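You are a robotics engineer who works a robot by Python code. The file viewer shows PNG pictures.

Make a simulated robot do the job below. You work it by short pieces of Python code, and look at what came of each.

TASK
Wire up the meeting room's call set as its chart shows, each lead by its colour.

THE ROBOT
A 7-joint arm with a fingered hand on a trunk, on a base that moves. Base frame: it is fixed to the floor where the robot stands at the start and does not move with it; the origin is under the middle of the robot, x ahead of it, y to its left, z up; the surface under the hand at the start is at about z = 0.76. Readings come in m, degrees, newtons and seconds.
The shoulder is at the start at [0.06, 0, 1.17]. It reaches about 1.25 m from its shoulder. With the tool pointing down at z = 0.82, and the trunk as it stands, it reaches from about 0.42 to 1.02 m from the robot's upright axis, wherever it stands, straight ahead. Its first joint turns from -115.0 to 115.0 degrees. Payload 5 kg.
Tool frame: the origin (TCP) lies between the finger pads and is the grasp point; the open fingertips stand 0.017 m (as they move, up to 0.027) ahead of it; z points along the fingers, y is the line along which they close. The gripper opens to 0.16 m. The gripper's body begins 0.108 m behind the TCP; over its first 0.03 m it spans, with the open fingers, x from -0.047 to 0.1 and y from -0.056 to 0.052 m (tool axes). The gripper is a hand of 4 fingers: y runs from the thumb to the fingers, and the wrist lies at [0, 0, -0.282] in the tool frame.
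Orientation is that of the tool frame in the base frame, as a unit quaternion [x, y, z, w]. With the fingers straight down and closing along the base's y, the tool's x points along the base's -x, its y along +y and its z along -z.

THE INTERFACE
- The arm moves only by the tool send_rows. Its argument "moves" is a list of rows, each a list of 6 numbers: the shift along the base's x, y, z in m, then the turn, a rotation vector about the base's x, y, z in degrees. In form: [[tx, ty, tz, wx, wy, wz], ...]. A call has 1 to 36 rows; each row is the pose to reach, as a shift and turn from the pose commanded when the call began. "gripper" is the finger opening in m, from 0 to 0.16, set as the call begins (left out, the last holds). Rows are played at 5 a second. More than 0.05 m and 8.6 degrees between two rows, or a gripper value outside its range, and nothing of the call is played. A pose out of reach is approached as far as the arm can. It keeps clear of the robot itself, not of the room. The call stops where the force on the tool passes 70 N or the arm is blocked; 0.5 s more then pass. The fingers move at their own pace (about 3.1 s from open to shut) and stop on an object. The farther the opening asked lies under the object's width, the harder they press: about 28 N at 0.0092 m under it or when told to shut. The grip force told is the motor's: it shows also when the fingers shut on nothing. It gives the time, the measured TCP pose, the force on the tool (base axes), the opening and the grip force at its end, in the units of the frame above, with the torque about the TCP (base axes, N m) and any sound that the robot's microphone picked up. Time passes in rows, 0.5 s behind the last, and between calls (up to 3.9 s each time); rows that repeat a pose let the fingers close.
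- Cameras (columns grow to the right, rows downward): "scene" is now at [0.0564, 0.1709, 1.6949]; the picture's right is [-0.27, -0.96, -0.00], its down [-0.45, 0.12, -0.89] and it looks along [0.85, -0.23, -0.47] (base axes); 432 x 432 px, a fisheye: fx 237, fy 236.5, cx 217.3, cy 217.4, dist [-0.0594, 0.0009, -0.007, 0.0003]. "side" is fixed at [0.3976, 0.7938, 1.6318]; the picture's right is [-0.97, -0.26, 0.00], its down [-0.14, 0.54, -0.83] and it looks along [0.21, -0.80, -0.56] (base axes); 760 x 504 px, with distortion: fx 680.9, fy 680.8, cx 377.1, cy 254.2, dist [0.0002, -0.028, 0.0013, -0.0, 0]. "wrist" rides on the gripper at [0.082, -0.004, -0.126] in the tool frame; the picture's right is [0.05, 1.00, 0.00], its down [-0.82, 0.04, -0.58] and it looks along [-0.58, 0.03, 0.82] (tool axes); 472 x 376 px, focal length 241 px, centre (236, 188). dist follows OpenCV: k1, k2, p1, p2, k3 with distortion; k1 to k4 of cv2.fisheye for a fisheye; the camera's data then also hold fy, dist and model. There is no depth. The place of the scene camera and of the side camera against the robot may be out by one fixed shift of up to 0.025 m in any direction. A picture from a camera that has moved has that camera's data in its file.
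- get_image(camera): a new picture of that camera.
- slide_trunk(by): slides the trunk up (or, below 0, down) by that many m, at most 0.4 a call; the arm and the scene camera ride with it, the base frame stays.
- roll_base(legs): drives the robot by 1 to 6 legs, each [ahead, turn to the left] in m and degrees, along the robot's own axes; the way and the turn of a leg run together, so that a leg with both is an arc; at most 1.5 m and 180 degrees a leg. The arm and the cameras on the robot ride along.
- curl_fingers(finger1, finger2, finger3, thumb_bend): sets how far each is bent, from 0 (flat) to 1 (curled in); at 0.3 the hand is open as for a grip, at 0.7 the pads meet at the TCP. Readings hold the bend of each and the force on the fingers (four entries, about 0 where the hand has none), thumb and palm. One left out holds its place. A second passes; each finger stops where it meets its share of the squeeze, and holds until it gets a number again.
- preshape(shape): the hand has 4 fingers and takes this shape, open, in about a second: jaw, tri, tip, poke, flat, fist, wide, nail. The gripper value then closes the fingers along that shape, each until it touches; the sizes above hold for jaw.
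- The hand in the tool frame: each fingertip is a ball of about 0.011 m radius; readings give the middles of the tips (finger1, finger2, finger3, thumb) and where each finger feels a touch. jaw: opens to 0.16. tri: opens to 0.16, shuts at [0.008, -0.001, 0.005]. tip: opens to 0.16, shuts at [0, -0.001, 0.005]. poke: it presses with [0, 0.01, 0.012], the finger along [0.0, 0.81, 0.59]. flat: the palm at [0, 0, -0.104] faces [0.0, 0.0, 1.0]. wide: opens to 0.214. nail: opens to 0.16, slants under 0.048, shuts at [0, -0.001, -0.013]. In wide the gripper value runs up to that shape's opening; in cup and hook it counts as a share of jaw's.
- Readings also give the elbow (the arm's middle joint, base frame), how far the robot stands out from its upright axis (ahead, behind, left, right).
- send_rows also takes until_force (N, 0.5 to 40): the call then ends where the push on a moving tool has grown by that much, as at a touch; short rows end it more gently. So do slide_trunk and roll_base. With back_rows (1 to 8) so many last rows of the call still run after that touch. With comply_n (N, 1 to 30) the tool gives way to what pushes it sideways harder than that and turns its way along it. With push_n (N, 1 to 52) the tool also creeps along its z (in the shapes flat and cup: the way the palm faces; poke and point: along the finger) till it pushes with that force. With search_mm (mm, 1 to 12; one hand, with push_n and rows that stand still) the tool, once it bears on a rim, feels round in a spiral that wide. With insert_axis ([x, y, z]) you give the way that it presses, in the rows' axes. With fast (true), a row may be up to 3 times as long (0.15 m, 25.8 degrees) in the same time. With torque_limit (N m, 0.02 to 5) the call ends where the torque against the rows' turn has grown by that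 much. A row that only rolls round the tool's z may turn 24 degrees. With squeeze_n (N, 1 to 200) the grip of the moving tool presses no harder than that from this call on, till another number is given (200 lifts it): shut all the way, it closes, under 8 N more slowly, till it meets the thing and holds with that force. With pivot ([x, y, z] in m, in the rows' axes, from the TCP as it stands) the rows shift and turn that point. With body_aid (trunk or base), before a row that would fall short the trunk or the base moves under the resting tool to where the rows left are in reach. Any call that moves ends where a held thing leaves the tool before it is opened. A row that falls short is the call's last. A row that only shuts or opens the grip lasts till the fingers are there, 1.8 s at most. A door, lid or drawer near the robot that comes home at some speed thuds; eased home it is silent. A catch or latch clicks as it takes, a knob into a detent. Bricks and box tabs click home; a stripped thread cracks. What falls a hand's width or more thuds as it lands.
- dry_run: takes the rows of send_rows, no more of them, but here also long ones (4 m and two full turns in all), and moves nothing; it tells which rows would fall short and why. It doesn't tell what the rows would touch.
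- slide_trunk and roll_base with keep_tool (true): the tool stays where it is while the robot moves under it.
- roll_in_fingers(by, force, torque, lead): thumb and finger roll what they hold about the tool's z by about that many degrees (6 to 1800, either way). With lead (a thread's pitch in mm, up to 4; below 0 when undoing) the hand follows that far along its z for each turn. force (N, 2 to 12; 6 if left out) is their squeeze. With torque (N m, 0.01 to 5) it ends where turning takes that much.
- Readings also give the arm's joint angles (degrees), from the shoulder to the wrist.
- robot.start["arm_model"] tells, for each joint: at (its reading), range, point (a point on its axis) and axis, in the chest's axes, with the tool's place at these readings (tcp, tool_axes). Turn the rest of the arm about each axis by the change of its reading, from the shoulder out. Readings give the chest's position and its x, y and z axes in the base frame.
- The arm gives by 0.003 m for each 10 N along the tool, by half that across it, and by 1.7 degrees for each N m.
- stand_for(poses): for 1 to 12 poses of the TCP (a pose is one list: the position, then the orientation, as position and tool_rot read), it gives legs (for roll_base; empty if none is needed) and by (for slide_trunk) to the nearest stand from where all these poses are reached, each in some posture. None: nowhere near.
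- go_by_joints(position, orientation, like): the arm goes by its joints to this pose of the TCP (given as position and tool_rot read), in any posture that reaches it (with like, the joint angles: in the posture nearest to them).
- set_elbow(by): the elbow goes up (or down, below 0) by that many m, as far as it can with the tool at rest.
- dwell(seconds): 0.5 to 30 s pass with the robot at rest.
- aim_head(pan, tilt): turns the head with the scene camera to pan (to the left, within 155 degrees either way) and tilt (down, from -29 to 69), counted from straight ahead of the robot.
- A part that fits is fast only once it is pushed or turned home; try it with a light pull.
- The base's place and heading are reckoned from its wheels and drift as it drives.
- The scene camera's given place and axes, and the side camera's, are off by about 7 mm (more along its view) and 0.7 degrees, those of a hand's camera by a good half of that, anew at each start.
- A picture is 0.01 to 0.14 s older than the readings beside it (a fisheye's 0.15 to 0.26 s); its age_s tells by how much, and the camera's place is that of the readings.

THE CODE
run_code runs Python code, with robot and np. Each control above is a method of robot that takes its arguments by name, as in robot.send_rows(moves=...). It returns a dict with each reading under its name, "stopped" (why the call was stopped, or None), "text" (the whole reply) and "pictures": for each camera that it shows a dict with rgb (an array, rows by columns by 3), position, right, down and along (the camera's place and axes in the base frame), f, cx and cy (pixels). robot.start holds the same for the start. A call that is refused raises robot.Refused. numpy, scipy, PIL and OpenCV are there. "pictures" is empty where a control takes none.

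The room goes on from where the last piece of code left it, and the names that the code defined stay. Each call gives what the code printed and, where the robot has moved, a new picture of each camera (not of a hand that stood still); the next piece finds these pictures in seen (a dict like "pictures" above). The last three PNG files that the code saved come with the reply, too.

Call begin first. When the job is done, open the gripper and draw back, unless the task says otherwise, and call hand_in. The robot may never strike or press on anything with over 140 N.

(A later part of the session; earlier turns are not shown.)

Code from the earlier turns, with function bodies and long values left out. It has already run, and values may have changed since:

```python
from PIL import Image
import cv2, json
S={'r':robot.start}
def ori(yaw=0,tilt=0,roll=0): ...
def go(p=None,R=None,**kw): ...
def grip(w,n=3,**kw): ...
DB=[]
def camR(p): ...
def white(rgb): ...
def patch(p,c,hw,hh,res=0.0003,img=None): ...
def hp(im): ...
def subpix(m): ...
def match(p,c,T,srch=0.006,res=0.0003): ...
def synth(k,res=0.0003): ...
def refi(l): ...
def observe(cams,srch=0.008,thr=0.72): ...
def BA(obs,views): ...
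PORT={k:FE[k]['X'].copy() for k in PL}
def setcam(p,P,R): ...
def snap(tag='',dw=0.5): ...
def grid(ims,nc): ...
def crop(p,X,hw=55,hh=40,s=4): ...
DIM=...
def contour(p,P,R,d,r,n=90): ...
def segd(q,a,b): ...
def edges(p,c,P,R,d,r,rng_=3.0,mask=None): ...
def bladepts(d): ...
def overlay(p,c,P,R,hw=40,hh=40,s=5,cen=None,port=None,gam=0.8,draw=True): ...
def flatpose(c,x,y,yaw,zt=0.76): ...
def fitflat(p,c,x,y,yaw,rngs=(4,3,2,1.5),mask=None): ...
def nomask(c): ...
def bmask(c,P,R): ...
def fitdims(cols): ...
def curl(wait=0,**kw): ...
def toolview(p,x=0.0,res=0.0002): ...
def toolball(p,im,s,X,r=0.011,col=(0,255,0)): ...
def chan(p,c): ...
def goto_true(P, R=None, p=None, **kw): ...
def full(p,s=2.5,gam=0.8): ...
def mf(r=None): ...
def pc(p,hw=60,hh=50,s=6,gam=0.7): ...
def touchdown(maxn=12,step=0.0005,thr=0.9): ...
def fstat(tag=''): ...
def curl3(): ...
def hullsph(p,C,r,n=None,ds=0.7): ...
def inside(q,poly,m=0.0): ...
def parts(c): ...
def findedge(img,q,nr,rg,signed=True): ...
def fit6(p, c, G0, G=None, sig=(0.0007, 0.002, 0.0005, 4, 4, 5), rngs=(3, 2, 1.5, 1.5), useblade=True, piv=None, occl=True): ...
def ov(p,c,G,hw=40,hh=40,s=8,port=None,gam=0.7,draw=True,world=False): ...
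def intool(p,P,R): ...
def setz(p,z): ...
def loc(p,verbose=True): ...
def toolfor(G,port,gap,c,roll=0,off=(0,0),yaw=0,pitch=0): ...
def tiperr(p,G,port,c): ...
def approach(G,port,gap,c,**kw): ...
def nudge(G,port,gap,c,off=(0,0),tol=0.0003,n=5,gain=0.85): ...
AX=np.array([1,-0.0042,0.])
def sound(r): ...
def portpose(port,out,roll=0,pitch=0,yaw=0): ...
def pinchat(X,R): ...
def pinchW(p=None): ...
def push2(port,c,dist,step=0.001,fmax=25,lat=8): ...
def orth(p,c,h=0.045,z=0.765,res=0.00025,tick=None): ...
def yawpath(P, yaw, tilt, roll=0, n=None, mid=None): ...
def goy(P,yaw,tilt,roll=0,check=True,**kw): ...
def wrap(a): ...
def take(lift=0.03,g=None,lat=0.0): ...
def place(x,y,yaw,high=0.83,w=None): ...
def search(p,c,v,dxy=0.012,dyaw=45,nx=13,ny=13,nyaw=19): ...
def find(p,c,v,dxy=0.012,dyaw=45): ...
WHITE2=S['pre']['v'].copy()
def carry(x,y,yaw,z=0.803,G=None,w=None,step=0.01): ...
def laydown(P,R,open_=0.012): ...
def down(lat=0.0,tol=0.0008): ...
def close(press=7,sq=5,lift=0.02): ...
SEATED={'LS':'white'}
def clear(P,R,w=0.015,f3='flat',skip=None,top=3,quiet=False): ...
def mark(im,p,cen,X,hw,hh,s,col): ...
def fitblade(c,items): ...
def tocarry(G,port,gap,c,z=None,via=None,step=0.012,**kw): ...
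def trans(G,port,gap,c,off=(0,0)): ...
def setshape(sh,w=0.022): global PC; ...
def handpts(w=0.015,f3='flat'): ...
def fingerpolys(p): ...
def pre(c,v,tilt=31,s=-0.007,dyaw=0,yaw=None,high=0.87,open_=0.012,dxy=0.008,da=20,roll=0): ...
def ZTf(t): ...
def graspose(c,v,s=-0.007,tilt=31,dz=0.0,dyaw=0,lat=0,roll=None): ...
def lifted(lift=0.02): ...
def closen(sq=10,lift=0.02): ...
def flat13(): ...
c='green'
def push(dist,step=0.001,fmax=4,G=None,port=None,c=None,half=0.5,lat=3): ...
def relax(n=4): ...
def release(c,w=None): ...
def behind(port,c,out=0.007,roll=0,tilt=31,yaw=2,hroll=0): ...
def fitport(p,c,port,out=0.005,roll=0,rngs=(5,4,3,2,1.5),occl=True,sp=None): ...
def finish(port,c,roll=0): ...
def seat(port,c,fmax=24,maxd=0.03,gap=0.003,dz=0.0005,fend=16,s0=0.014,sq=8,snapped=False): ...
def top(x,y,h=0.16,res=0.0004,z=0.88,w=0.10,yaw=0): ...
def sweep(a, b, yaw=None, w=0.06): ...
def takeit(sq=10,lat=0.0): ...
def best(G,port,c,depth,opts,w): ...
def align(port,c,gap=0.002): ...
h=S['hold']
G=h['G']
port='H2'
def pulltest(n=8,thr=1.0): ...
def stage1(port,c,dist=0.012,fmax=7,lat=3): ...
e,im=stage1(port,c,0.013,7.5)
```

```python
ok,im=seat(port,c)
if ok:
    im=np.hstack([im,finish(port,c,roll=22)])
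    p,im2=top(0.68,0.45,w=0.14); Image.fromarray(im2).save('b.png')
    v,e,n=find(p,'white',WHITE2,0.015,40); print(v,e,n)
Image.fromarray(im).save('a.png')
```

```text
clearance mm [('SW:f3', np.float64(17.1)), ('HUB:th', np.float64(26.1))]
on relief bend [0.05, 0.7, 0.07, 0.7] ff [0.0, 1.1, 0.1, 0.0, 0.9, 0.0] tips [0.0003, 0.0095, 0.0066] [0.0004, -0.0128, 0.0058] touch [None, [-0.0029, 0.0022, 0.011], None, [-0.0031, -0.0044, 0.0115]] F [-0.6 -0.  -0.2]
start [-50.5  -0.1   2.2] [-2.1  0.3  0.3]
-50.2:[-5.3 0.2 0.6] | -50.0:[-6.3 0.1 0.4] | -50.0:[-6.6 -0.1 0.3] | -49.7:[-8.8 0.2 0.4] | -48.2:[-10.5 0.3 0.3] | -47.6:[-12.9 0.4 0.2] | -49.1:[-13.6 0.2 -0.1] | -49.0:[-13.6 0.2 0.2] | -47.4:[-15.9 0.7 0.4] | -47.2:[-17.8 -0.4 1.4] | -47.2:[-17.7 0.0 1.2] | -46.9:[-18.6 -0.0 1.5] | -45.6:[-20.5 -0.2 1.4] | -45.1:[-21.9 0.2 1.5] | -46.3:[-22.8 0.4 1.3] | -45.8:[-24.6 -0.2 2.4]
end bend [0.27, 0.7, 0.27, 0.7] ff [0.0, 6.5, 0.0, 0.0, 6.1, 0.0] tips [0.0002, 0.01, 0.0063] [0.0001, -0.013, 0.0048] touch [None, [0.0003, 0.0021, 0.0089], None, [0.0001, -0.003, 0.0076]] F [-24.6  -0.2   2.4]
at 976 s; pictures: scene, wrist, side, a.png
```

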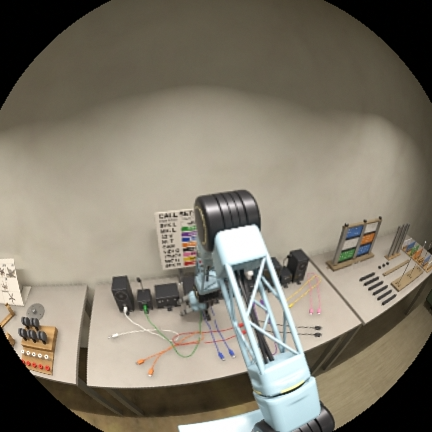

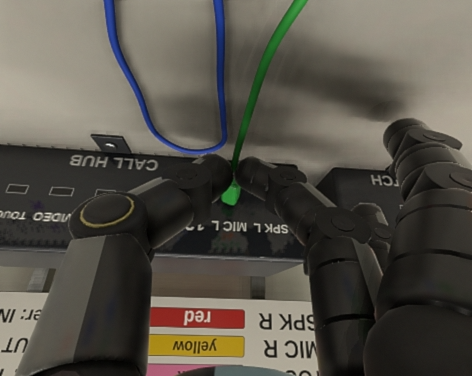

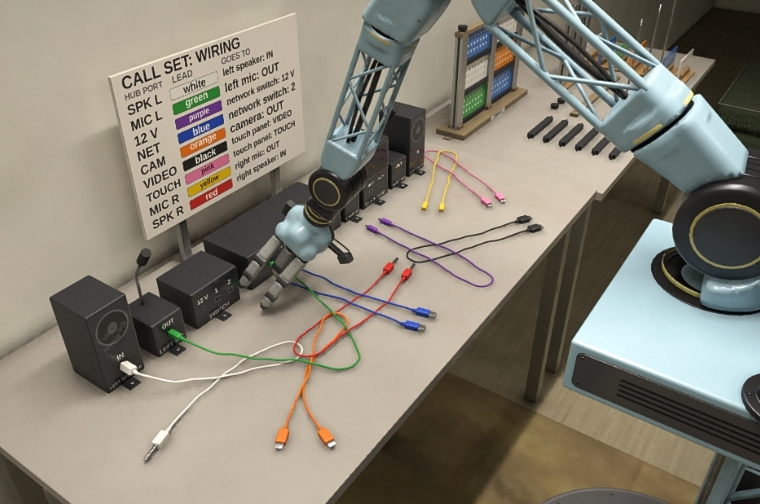

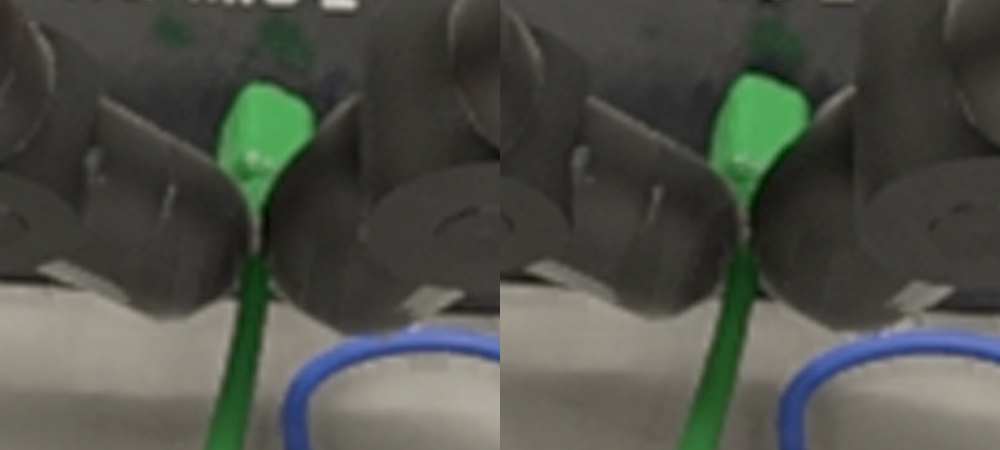

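```python
out=[]
for k in range(6):
    go(S['cmd'][0]-AX*0.003,hold=2,quiet=True); out.append(mf().round(1).tolist())
    if mf()[0]>-1.5: break
print(out)
grip(0.018,2); go(S['cmd'][0]+[-0.008,0,0.02],step=0.005,quiet=True)
im=behind(port,c,0.007,roll=22,yaw=2)
go(pinchat(PORT[port]+[-0.06,0,0.03],ori(0,0)),ori(0,0),gripper=0.06,quiet=True); p=snap('look'); loc(p,False); b=fitport(p,c,port,0.007,22)
Image.fromarray(np.hstack([im,ov(p,c,portpose(port,*b),35,40,7,port=port,world=True,gam=0.6),ov(p,c,portpose(port,*b),35,40,7,port=port,world=True,gam=0.6,draw=0)])).save('a.png')
```

```text
[[-19.9, -0.2, 2.5], [-13.9, -0.5, 2.5], [-9.9, -0.1, 2.4], [-4.4, 0.2, 1.8], [-0.4, -0.2, 2.2]]
loc 12 shift [ 0.11 -0.05  0.18] res 0.05 ['L_SW1', 'L_H1', 'L_H2', 'H5', 'H6', 'L_H6', 'H7', 'L_H7', 'N2_-1', 'N2_1', 'N3_-1', 'N3_1']
fitport H2 out mm 5.6 roll 18.8 pitch 0.6 yaw 0.2 res 0.09 57
fitport H2 out mm 5.1 roll 22.3 pitch 0.9 yaw 0.1 res 0.12 71
at 985 s; pictures: scene, wrist, side, a.png
```

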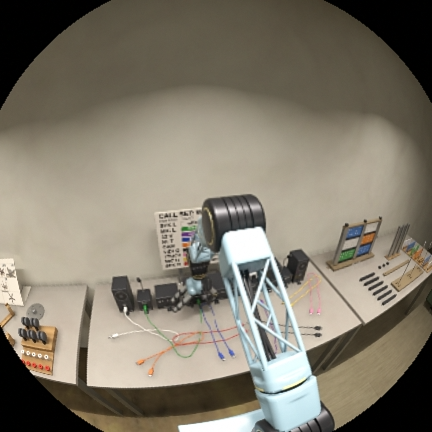

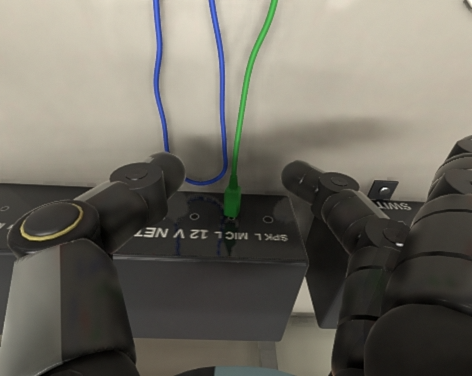

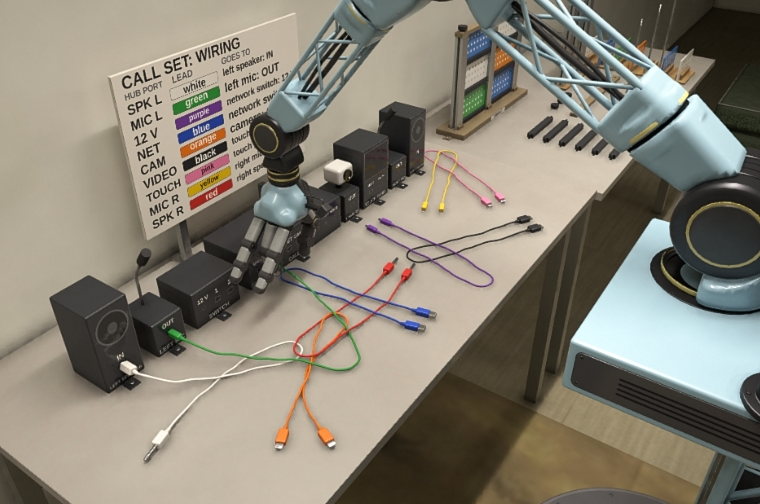

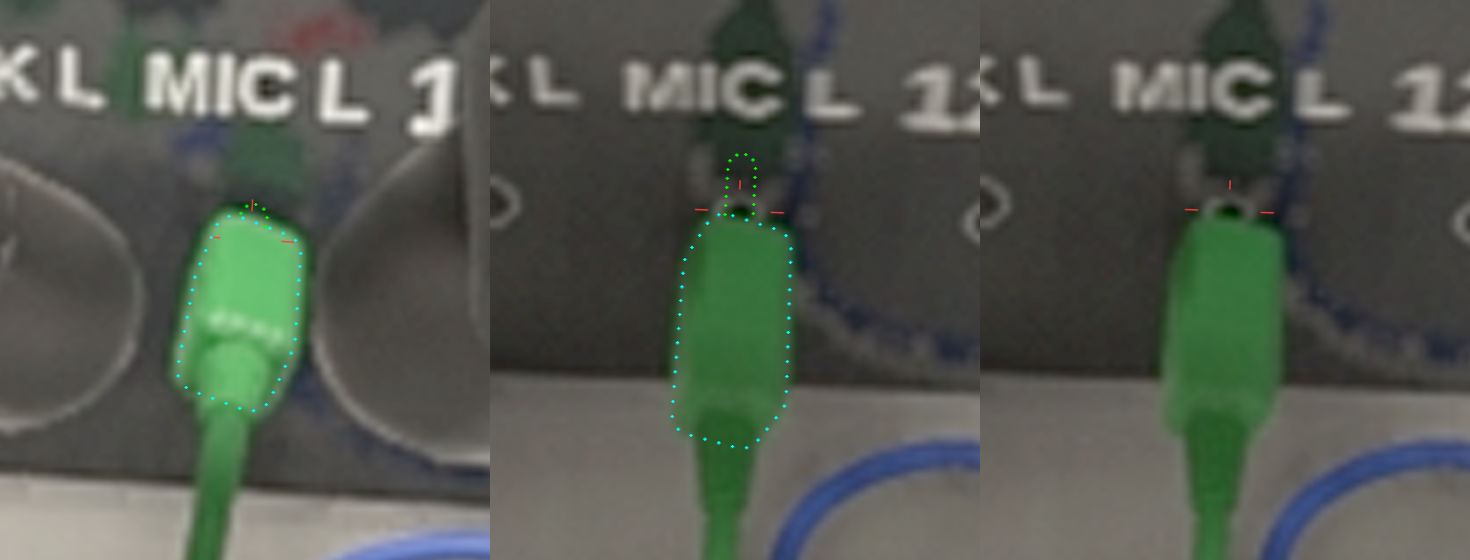

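```python
def seat(port,c,fmax=22,maxd=0.03,gap=0.003,dz=0.0,fend=16,s0=0.014,sq=8,snapped=False,k=0.5):
    b,R,p=[S['beh'][k_] for k_ in('b','R','p')]
    Pp,Rp=portpose(port,b[0],b[1],b[2]*k,b[3]*0.8); X0=Pp+Rp.apply([-0.028-s0,0,0])+[0,0,dz]
    ax0=PORT[port]+[-0.040,0.00015,dz]
    clear(pinchat(ax0,R),R,0.003,skip=port,top=2)
    goto_true(pinchat(X0+[0,0,0.012],R),step=0.006,p=p,quiet=True); goto_true(pinchat(X0,R),step=0.004,hold=2,p=p,quiet=True)
    for it in range(3):
        p=snap('str'); loc(p,False); e=pinchW(p)-X0
        if abs(e[1])<0.0005 and abs(e[2])<0.0005: break
        go(S['cmd'][0]-0.9*e,hold=1,quiet=True)
    grip(gap,2,squeeze_n=sq); fstat('on relief')
    if max(S['r']['bend'][0],S['r']['bend'][2])>0.08 or S['r']['finger forces'][1]>0.5: flat13()
    p0=snap('str'); loc(p0,False); cur=pinchW(p0); print('start',((cur-PORT[port])*1000).round(1),mf().round(1))
    d=ax0-cur; lat_left=max(d[0],0.004); d=np.r_[1,np.clip(d[1:]/lat_left,-0.3,0.3)]; out=[]; trav=0; n_after=0; f=mf()
    while trav<maxd:
        st=0.0015 if -f[0]<3 else 0.001
        give=np.r_[0,np.where(abs(f[1:])>0.6,np.clip(f[1:]*0.0003,-0.0006,0.0006),0)]
        r=go(S['cmd'][0]+(d if trav<lat_left else AX)*st+give,hold=4,quiet=True); trav+=st; f=mf(); snd=sound(r); ff=r['finger forces']; x=(pinchW()-PORT[port])*1000
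        out.append('%.0f:[%.1f %.1f %.1f]%s%s'%(x[0],*f,' F3 %.1f'%ff[2] if ff[2]>0.4 else '',snd or ''))
        if snd: snapped=True
        if snapped: n_after+=1
        if (snapped and (-f[0]>fend and n_after>=3)) or -f[0]>fmax or np.hypot(f[1],f[2])>6 or r['stopped'] or ff[2]>3 or x[0]>-32: break
    print(' | '.join(out)); fstat('end'); p1=snap('str')
    return snapped,np.hstack([pc(p0,50,45,5),pc(p1,50,45,5)])
def unload():
    for k in range(10):
        if mf()[0]>-2.5: break
        go(S['cmd'][0]-AX*min(0.004,max(0.001,-mf()[0]*0.00045)),hold=2,quiet=True)
def finish(port,c,roll=0):
    unload(); grip(0.018,2)
    go(S['cmd'][0]+[-0.010,0,0.024],step=0.005,quiet=True)
    p=snap('look'); loc(p,False); b=fitport(p,c,port,0.0,roll,rngs=(3,2,1.5)); SEATED[port]=c
    return ov(p,c,portpose(port,0,*b[1:]),35,45,5,port=port,world=True,gam=0.6)
behind(port,c,0.005,roll=22,yaw=2)
ok,im=seat(port,c)
if ok: im=np.hstack([im,finish(port,c,roll=22)])
Image.fromarray(im).save('a.png')
```

```text
loc 13 shift [-0.56  0.16  0.77] res 0.06 ['SW12', 'L_SW1', 'L_H1', 'L_H2', 'H5', 'H6', 'L_H6', 'H7', 'L_H7', 'N2_-1', 'N2_1', 'N3_-1', 'N3_1']
fitport H2 out mm 6.0 roll 18.1 pitch -0.0 yaw 0.4 res 0.07 57
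clearance mm [('SW:f3', np.float64(18.1)), ('HUB:th', np.float64(27.1))]
on relief bend [0.09, 0.7, 0.09, 0.7] ff [0.0, 1.2, 0.0, 0.0, 1.0, 0.1] tips [0.0003, 0.011, 0.0068] [-0.0002, -0.0129, 0.0045] touch [None, [-0.0021, 0.0015, 0.0102], None, [-0.0023, -0.0026, 0.0091]] F [-0.6  0.3  0.5]
flat bend [0.0, 0.7, 0.0, 0.7] ff [0.0, 1.3, 0.0, 0.1, 1.1, 0.0] tips [0.0003, 0.011, 0.0068] [-0.0002, -0.0129, 0.0045] touch [None, [-0.0027, 0.0014, 0.0095], None, [-0.0043, -0.0034, 0.0096]] F [-1.6  0.   0.8]
start [-48.3  -0.4   0.7] [-1.6  0.1 -0.1]
-48:[-2.9 0.1 0.2] | -47:[-7.4 -0.1 -0.1] | -47:[-7.6 -0.0 0.1] | -46:[-10.2 0.4 -0.1] | -45:[-10.9 0.1 0.2] | -46:[-12.2 -0.1 0.4] | -46:[-12.7 -0.0 0.8] | -42:[-9.7 0.1 0.5]['heard: snap'] | -42:[-11.0 0.4 0.8] | -42:[-12.5 -0.0 0.8] | -43:[-14.5 0.3 0.9] | -43:[-14.5 0.6 0.9] | -43:[-16.9 -0.0 1.4]
end bend [0.0, 0.7, 0.0, 0.7] ff [0.1, 4.2, 0.0, 0.0, 3.6, 0.0] tips [-0.0001, 0.0116, 0.0069] [-0.0002, -0.0129, 0.0045] touch [None, [-0.0008, 0.002, 0.008], None, [-0.0004, -0.0033, 0.008]] F [-16.9  -0.    1.4]
fitport H2 out mm 0.6 roll 15.0 pitch -0.0 yaw -0.4 res 0.06 56
at 1017 s; pictures: scene, wrist, side, a.png
```

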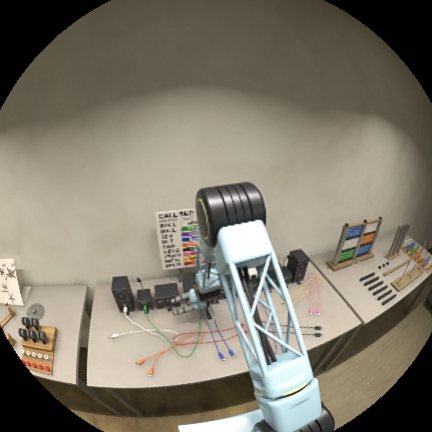

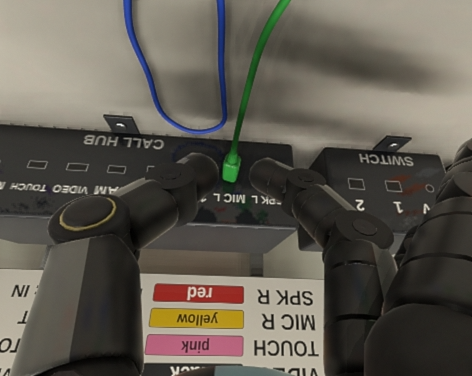

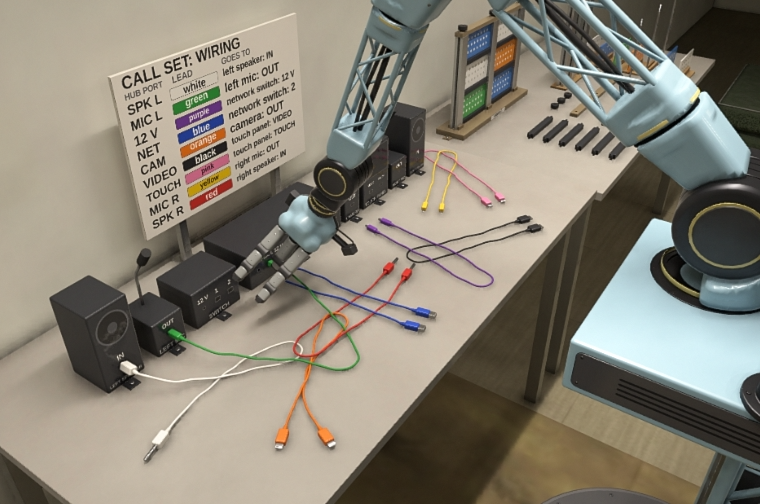

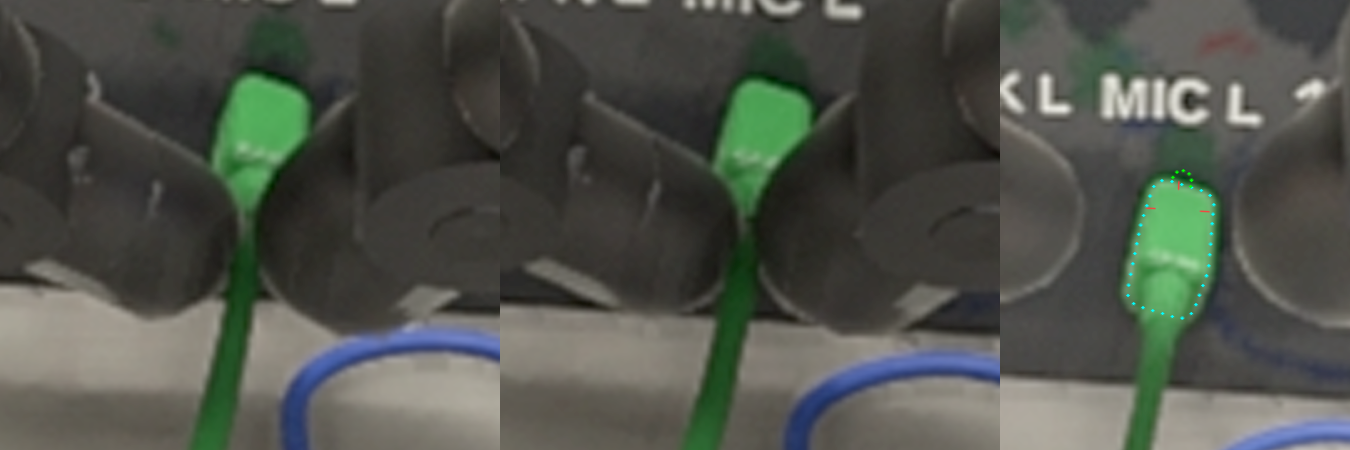

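```python
c='white'; port='H1'
p,im2=top(0.68,0.45,w=0.12); v,e,n=find(p,c,WHITE2,0.015,40); print(v,e,n)
im=pre(c,v,tilt=14,s=-0.004,yaw=107,open_=0.011,high=0.85)
Image.fromarray(np.hstack([cv2.resize(im2,(600,600)),im])).save('a.png')
Image.fromarray(takeit(14)).save('b.png')
```

```text
[  0.7081   0.4915 105.2817] 0.12213274201702448 58
pre [  0.7062   0.4919 105.045 ] 0.34 60 w 0.0266
clearance mm [('relLS:th', np.float64(60.1)), ('plugLS:th', np.float64(64.7))]
touchdown 3 [0.7126 0.467  0.7801] [-0.14 -0.09  1.63] [0.0, 0.0, 0.0, 0.1, 1.8, 0.0] [None, None, None, [0.0085, -0.029, 0.0188]]
down [  0.7071   0.4915 104.8217] 0.32 59 s -3.5 lat 1.1 h 8.2
closed bend [0.16, 0.68, 0.26, 0.67] ff [0.0, 6.3, 0.0, 0.0, 6.7, 0.0] tips [-0.0002, 0.0152, 0.0064] [0.0002, -0.0181, 0.0034] touch [None, [0.0008, 0.0066, 0.0059], None, [0.0005, -0.0086, 0.006]] F [-0.1  0.   0.4]
lift bend [0.16, 0.68, 0.26, 0.67] ff [0.0, 6.1, 0.0, 0.0, 6.0, 0.0] tips [-0.0002, 0.0152, 0.0064] [0.0001, -0.0185, 0.0043] touch [None, [0.0001, 0.0075, 0.0065], None, [0.0004, -0.0075, 0.0049]] F [0.2 0.6 0. ]
fit6 d(mm) [-0.07  0.61  0.36] rot(r,p,y) [-0.1  0.4 -0.7] res 0.23 n 41 59
balls from rear centre (mm) [ 3.8 15.7  6.5] [  3.7 -18.    8.4] hand vs plug ytr [ 0.6 14.5  0.1]
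flat bend [0.0, 0.68, 0.0, 0.67] ff [0.0, 6.2, 0.0, 0.0, 6.2, 0.0] tips [-0.0002, 0.0152, 0.0064] [0.0001, -0.0185, 0.0043] touch [None, [-0.0004, 0.0066, 0.0058], None, [0.0001, -0.0081, 0.0047]] F [ 0.1  0.3 -0.3]
at 1045 s; pictures: scene, wrist, side, a.png, b.png
```

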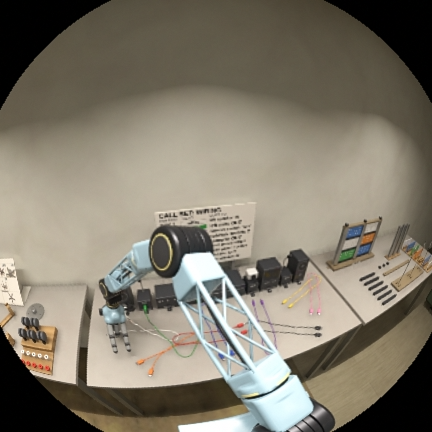

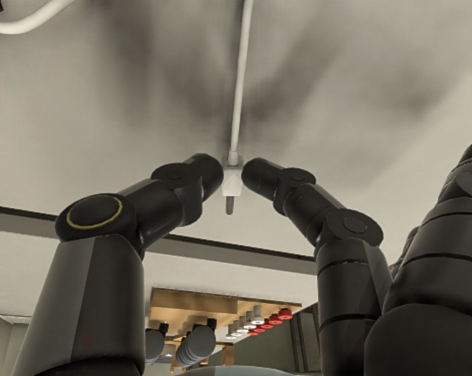

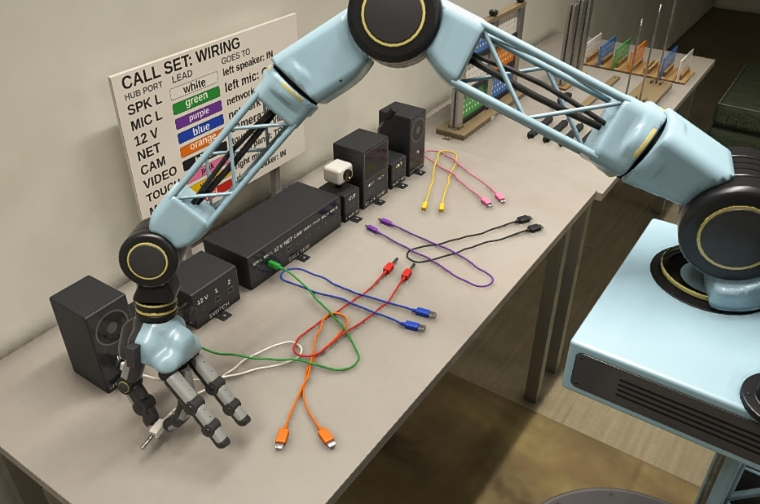

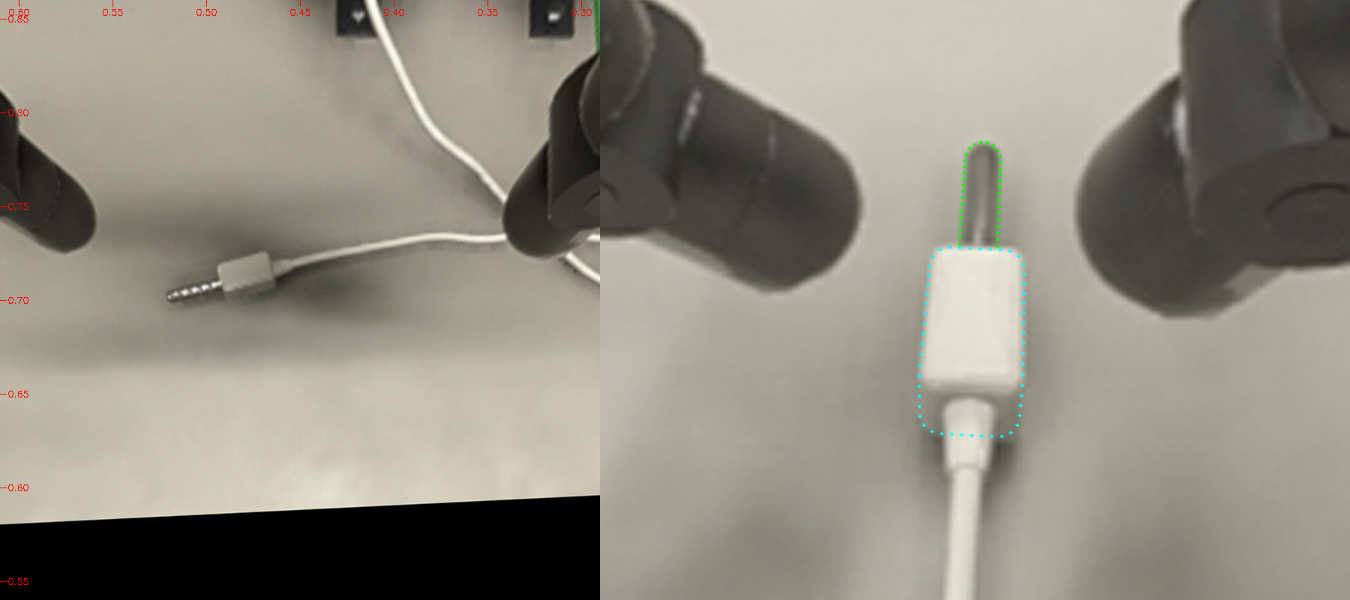

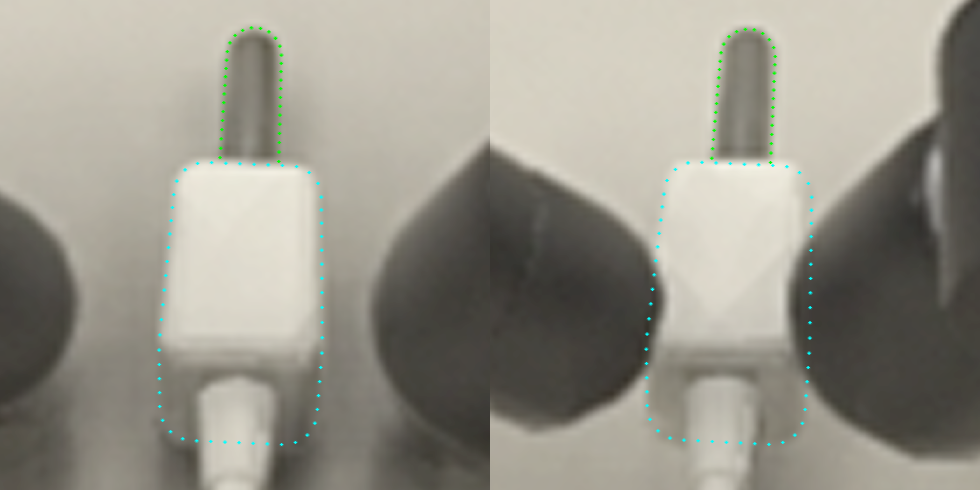

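```python
h=S['hold']; G=h['G']
best(G,port,c,0.016,[(0,0,0),(0,0,-6),(-1,0,-6)],0.012)
p=tocarry(G,port,0.07,c,z=0.87,via=[(0.66,0.40),(0.64,0.28),(0.66,0.14)],roll=-3)
Image.fromarray(align(port,c)).save('b.png')
```

```text
(0, 0, 0) clearance mm [('plugH2:th', np.float64(0.8)), ('relH2:th', np.float64(0.8))]
(0, 0, -6) clearance mm [('plugH2:th', np.float64(2.0)), ('relH2:th', np.float64(2.6))]
(-1, 0, -6) clearance mm [('SW:f3', np.float64(1.3)), ('plugH2:th', np.float64(2.8))]
carried bend [0.0, 0.68, 0.0, 0.67] ff [0.1, 6.2, 0.0, 0.0, 6.3, 0.1] tips [-0.0002, 0.0152, 0.0064] [0.0001, -0.0185, 0.0043] touch [None, [-0.0006, 0.0066, 0.0066], None, [-0.0001, -0.0077, 0.0055]] F [-0.1 -0.1 -0.3]
loc 8 shift [ 0.76 -0.12  0.93] res 0.02 ['L_SW2', 'H1', 'L_H1', 'L_H2', 'H3', 'L_H3', 'H7', 'L_H7']
fit6 d(mm) [-0.06  0.94  0.23] rot(r,p,y) [-3.   0.  -0.3] res 0.19 n 41 60
tip-port mm [-72.19  -1.43  -1.74] ypr [ 0.1  0.4 -6. ]
tip-port mm [-16.22   0.84   0.11] ypr [-0.   0.3 -6.1]
tip-port mm [-5.71  0.07  0.73] ypr [-0.   0.3 -6. ]
tip-port mm [-2.43  0.27 -0.38] ypr [ 0.1  0.4 -6. ]
tip-port mm [-2.45  0.26 -0.45] ypr [ 0.1  0.4 -6. ]
tip-port mm [-1.33  0.16  0.35] ypr [ 0.   0.3 -6. ]
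at 1067 s; pictures: scene, wrist, side, b.png
```

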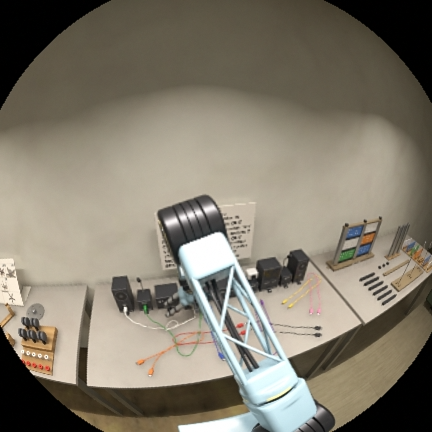

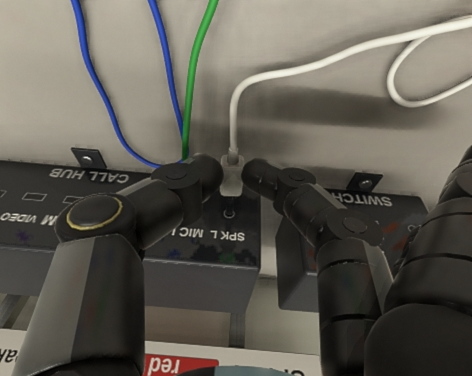

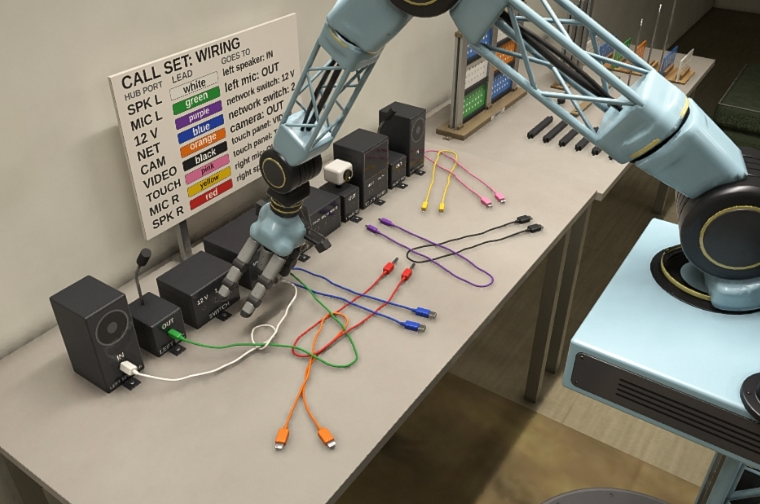

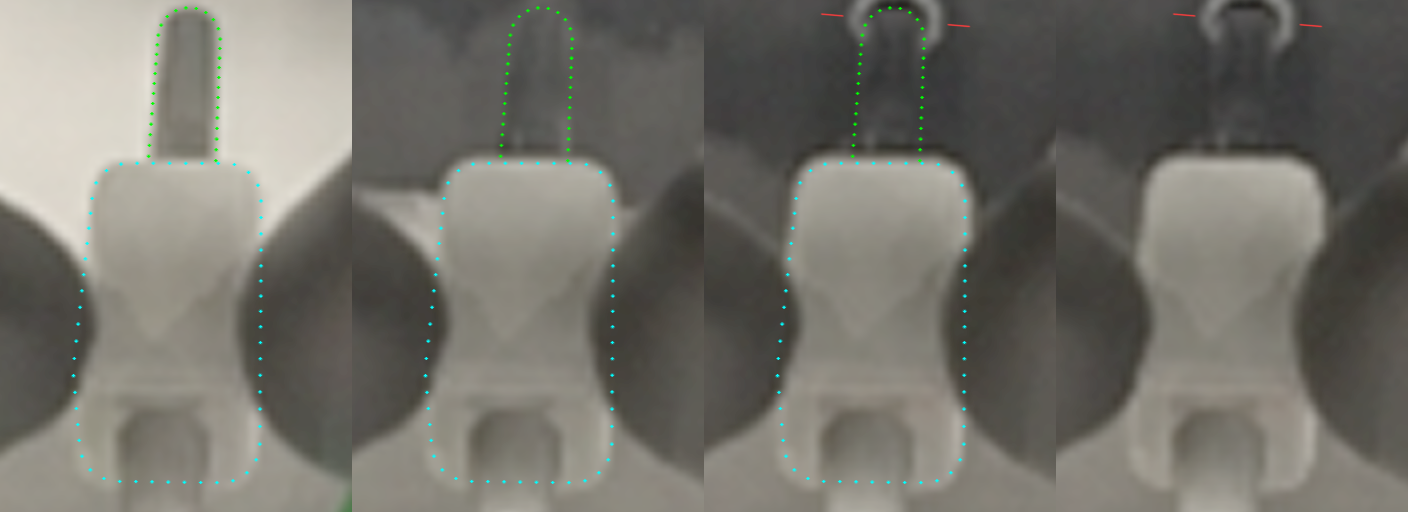

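```python
import inspect
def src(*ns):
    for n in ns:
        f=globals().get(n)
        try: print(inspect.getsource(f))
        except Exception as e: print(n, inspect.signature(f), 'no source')
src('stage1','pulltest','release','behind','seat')
```

```text
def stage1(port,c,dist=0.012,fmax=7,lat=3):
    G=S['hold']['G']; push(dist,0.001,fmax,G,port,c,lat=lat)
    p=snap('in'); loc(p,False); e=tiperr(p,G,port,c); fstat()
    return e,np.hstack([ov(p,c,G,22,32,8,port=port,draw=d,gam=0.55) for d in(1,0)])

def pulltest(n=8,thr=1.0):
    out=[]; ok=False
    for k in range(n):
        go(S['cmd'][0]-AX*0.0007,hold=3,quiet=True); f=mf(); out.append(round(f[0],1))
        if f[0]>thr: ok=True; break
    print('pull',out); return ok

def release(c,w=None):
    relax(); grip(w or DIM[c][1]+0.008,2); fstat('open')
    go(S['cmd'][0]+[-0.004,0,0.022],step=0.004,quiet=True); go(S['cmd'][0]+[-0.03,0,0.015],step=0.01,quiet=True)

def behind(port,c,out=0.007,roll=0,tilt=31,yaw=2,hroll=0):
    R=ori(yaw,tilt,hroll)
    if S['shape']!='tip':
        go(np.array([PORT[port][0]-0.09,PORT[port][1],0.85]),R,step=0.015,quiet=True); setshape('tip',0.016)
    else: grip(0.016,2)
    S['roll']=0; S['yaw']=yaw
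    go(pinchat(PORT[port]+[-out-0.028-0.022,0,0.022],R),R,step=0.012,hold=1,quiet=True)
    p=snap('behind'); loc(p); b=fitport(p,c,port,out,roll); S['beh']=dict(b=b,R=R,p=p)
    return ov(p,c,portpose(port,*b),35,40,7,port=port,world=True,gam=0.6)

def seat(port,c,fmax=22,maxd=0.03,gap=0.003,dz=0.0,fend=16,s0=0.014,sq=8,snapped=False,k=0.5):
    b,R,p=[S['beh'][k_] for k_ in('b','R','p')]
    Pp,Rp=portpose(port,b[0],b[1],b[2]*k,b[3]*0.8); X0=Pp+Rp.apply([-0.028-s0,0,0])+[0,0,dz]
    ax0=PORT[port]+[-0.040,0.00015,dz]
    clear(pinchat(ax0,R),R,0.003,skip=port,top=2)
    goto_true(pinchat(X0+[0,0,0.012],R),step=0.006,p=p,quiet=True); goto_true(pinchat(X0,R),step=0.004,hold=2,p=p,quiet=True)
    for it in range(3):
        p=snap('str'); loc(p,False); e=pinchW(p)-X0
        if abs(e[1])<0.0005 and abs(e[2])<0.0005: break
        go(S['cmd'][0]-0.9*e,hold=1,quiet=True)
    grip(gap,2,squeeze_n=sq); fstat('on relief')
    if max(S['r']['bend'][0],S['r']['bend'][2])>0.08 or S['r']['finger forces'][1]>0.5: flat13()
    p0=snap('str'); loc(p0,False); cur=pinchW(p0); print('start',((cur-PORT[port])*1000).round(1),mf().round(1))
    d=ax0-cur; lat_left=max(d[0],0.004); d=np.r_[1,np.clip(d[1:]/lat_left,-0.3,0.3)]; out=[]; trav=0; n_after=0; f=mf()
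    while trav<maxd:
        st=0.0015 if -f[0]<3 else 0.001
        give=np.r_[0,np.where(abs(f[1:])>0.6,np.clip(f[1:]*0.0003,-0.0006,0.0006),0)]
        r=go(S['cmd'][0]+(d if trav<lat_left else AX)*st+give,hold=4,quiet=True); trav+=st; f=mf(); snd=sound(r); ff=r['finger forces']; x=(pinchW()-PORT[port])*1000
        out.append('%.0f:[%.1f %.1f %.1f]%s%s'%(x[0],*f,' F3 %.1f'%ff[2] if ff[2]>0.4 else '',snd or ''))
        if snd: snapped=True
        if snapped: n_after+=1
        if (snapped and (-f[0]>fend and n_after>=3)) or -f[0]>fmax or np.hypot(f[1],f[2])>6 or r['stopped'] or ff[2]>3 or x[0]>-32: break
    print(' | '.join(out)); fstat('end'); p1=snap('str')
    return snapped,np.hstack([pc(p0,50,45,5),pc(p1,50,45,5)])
at 1067 s; pictures: none, as the robot has not moved
```

```python
c='white'; port='H1'; G=S['hold']['G']
e,im=stage1(port,c,0.0165,fmax=6.5)
from PIL import Image
Image.fromarray(im).save('a.png')
```

```text
-0.2:[0.1 -0.0 -0.0] f2 6.2 th 6.2 | 0.5:[0.0 0.0 0.0] f2 6.2 th 6.2 | 2.2:[0.1 0.3 -0.2] f2 6.3 th 6.2 | 2.8:[-0.0 -0.1 -0.1] f2 6.3 th 6.1 | 4.3:[0.2 0.1 -0.3] f2 6.2 th 6.1 | 4.4:[0.2 0.1 0.0] f2 6.3 th 6.1 | 4.9:[-0.3 -0.2 -0.1] f2 6.2 th 6.2 | 5.7:[0.0 0.1 0.0] f2 6.2 th 6.2 | 7.4:[-0.2 -0.1 -0.2] f2 6.3 th 6.0 | 9.4:[0.2 0.0 -0.3] f2 6.3 th 6.1 | 9.6:[0.0 0.3 0.2] f2 6.3 th 6.2 | 9.9:[-0.8 -0.2 -0.3] f2 6.3 th 6.2 | 10.2:[-1.3 0.2 -0.2] f2 6.4 th 6.4 | 12.0:[-2.1 0.1 -0.1] f2 6.5 th 6.4 | 12.4:[-2.9 -0.0 0.5] f2 6.6 th 6.4 | 13.2:[-4.2 0.6 0.5] f2 6.8 th 6.6
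tip-port mm [13.   -0.52  0.44] ypr [ 0.   0.3 -6. ]
 bend [0.0, 0.68, 0.0, 0.67] ff [0.1, 6.6, 0.0, 0.0, 6.3, 0.0] tips [-0.0002, 0.0152, 0.0064] [0.0001, -0.0185, 0.0043] touch [None, [0.0, 0.0071, 0.0061], None, [-0.0004, -0.0081, 0.0048]] F [-4.1  0.4  0.7]
at 1082 s; pictures: scene, wrist, side, a.png
```

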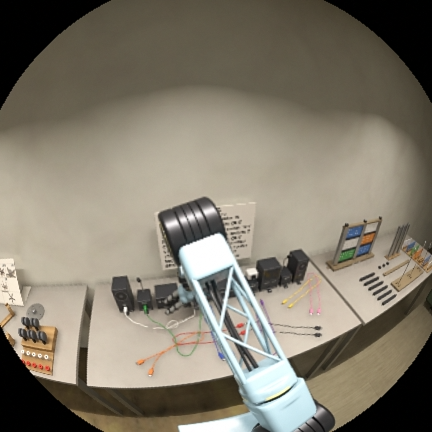

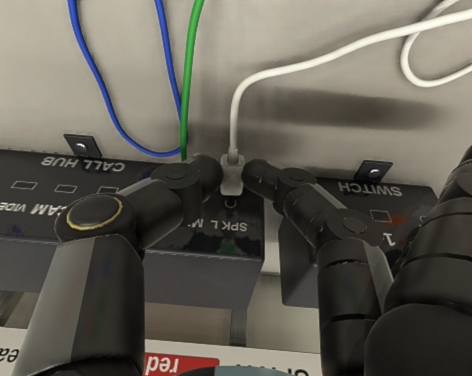

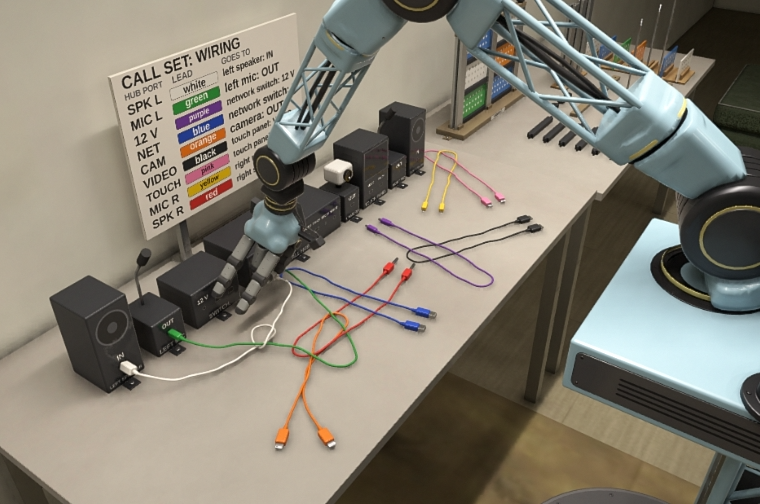

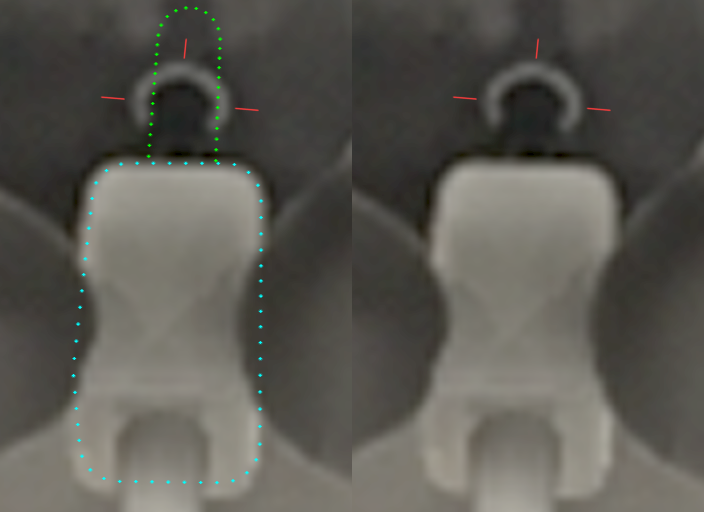

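```python
e,im=stage1(port,c,0.003,fmax=6.0)
ok=pulltest(); print(ok)
Image.fromarray(im).save('a.png')
```

```text
15.2:[-3.0 0.4 0.5] f2 6.6 th 6.5 | 17.7:[-2.9 0.5 0.4] f2 6.7 th 6.4 | 16.2:[-3.0 0.1 0.4] f2 6.6 th 6.7
tip-port mm [16.62  0.18  0.53] ypr [ 0.   0.3 -6.1]
 bend [0.0, 0.68, 0.0, 0.67] ff [0.0, 6.6, 0.0, 0.1, 6.5, 0.1] tips [-0.0002, 0.0152, 0.0064] [0.0001, -0.0185, 0.0043] touch [None, [-0.0002, 0.0072, 0.0058], None, [-0.0007, -0.0083, 0.0043]] F [-3.1  0.2  0.3]
pull [np.float64(-2.6), np.float64(-1.7), np.float64(2.1)]
True
at 1088 s; pictures: scene, wrist, side, a.png
```

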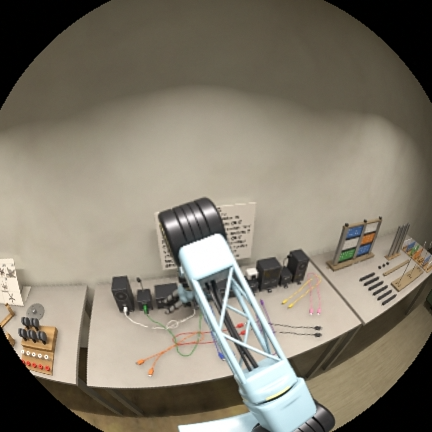

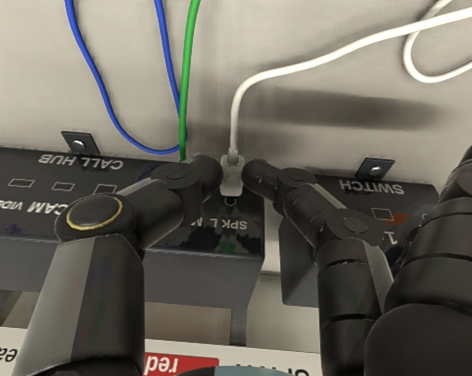

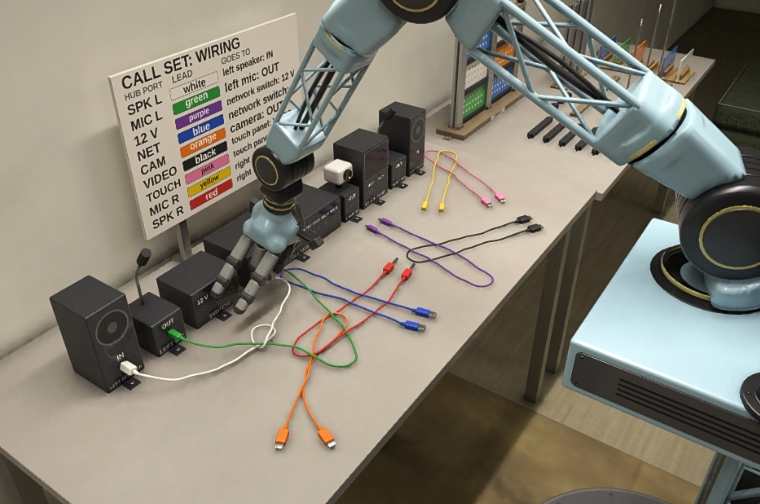

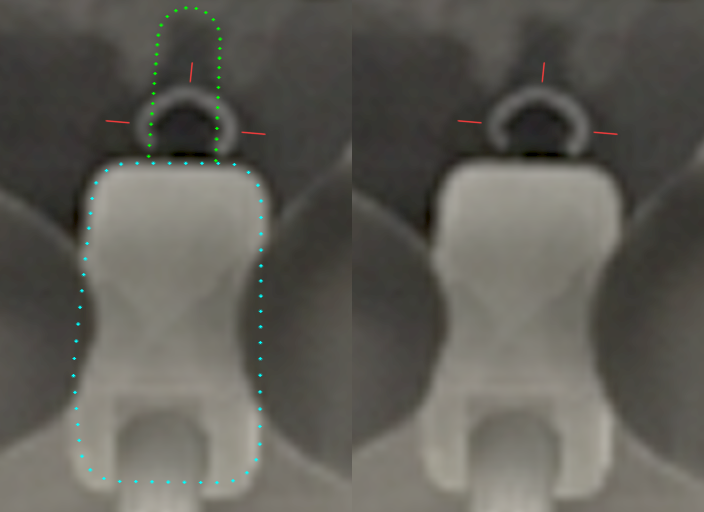

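```python
release(c,DIM[c][1]+0.005)
im=behind(port,c,0.0135,roll=-6)
Image.fromarray(im).save('a.png')
```

```text
open bend [0.0, 0.65, 0.0, 0.64] ff [0.1, 0.0, 0.0, 0.0, 2.7, 0.0] tips [-0.0004, 0.0205, 0.0064] [-0.0003, -0.0234, 0.0039] touch [None, None, None, [-0.0076, -0.0288, 0.0148]] F [-1.1  0.9 -0. ]
loc 10 shift [ 0.48 -0.75 -0.03] res 0.06 ['SW12', 'L_SW12', 'L_H1', 'H5', 'H6', 'L_H6', 'N2_-1', 'N2_1', 'N3_-1', 'N3_1']
fitport H1 out mm 13.1 roll -4.6 pitch 2.7 yaw -1.3 res 0.09 68
at 1099 s; pictures: scene, wrist, side, a.png
```

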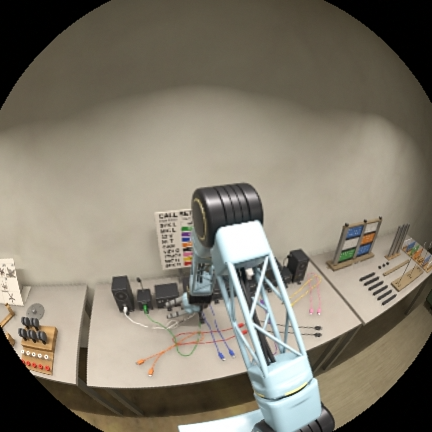

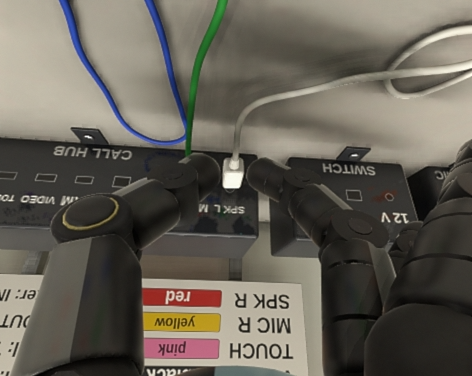

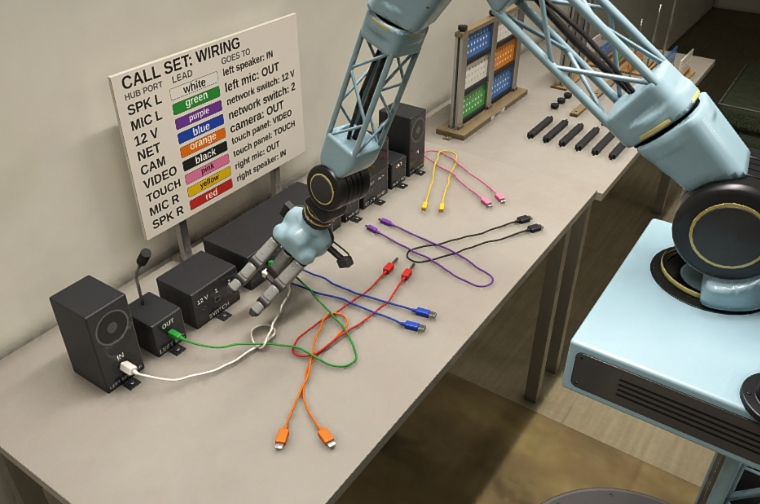

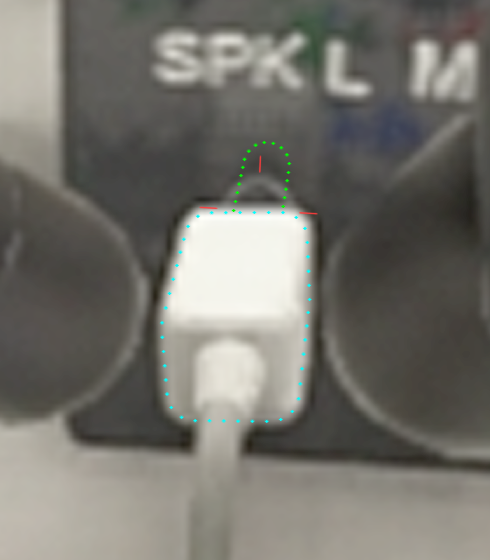

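```python
sn,im=seat(port,c,maxd=0.035)
print(sn)
Image.fromarray(im).save('a.png')
```

```text
clearance mm [('relH2:th', np.float64(0.8)), ('plugH2:th', np.float64(4.8))]
on relief bend [0.08, 0.7, 0.11, 0.7] ff [0.1, 6.1, 0.1, 0.0, 5.5, 0.1] tips [0.0002, 0.0108, 0.0067] [0.0, -0.0131, 0.005] touch [None, [-0.0014, 0.003, 0.0072], None, [-0.0019, -0.0027, 0.0056]] F [-0.4 -0.2  0.1]
flat bend [0.01, 0.7, 0.02, 0.7] ff [0.1, 6.7, 0.1, 0.1, 5.9, 0.0] tips [0.0, 0.01, 0.0074] [0.0, -0.0131, 0.005] touch [None, [-0.0014, 0.0025, 0.0065], None, [-0.0042, -0.0031, 0.0055]] F [-0.5 -0.2 -0. ]
start [-55.2   1.   -1. ] [-0.9 -0.1  0.1]
-55:[-3.2 -0.2 -0.0] | -55:[-3.2 0.1 0.1] | -53:[-5.2 -0.1 0.3] | -53:[-7.6 -0.5 0.5] | -53:[-7.4 -1.0 0.4] | -51:[-9.2 -1.1 0.7] | -50:[-9.0 -0.1 0.2] | -51:[-9.7 -0.0 -0.4] | -51:[-10.0 -0.3 -0.1] | -50:[-12.1 -0.5 -0.5] | -48:[-10.8 -0.5 -0.5] | -48:[-10.5 -0.5 -0.6] | -45:[-8.7 -0.2 0.1] | -43:[-9.4 -0.3 -0.6] | -43:[-9.2 -0.4 -0.1] | -43:[-8.8 0.2 -0.3] | -42:[-10.0 -0.7 -0.6]['heard: snap'] | -40:[-10.2 -0.1 -1.0] | -40:[-9.9 -0.4 -0.4] | -40:[-11.6 0.6 0.2] | -40:[-12.3 -0.2 0.3] | -40:[-14.1 -0.3 -0.1] | -38:[-16.3 -1.0 -0.1]
end bend [0.01, 0.7, 0.01, 0.7] ff [0.0, 8.9, 0.0, 0.1, 9.2, 0.0] tips [-0.0007, 0.0106, 0.0067] [0.0, -0.0131, 0.005] touch [None, [-0.0018, 0.0033, 0.0064], None, [-0.002, -0.0024, 0.0048]] F [-16.3  -1.   -0.1]
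True
at 1134 s; pictures: scene, wrist, side, a.png
```

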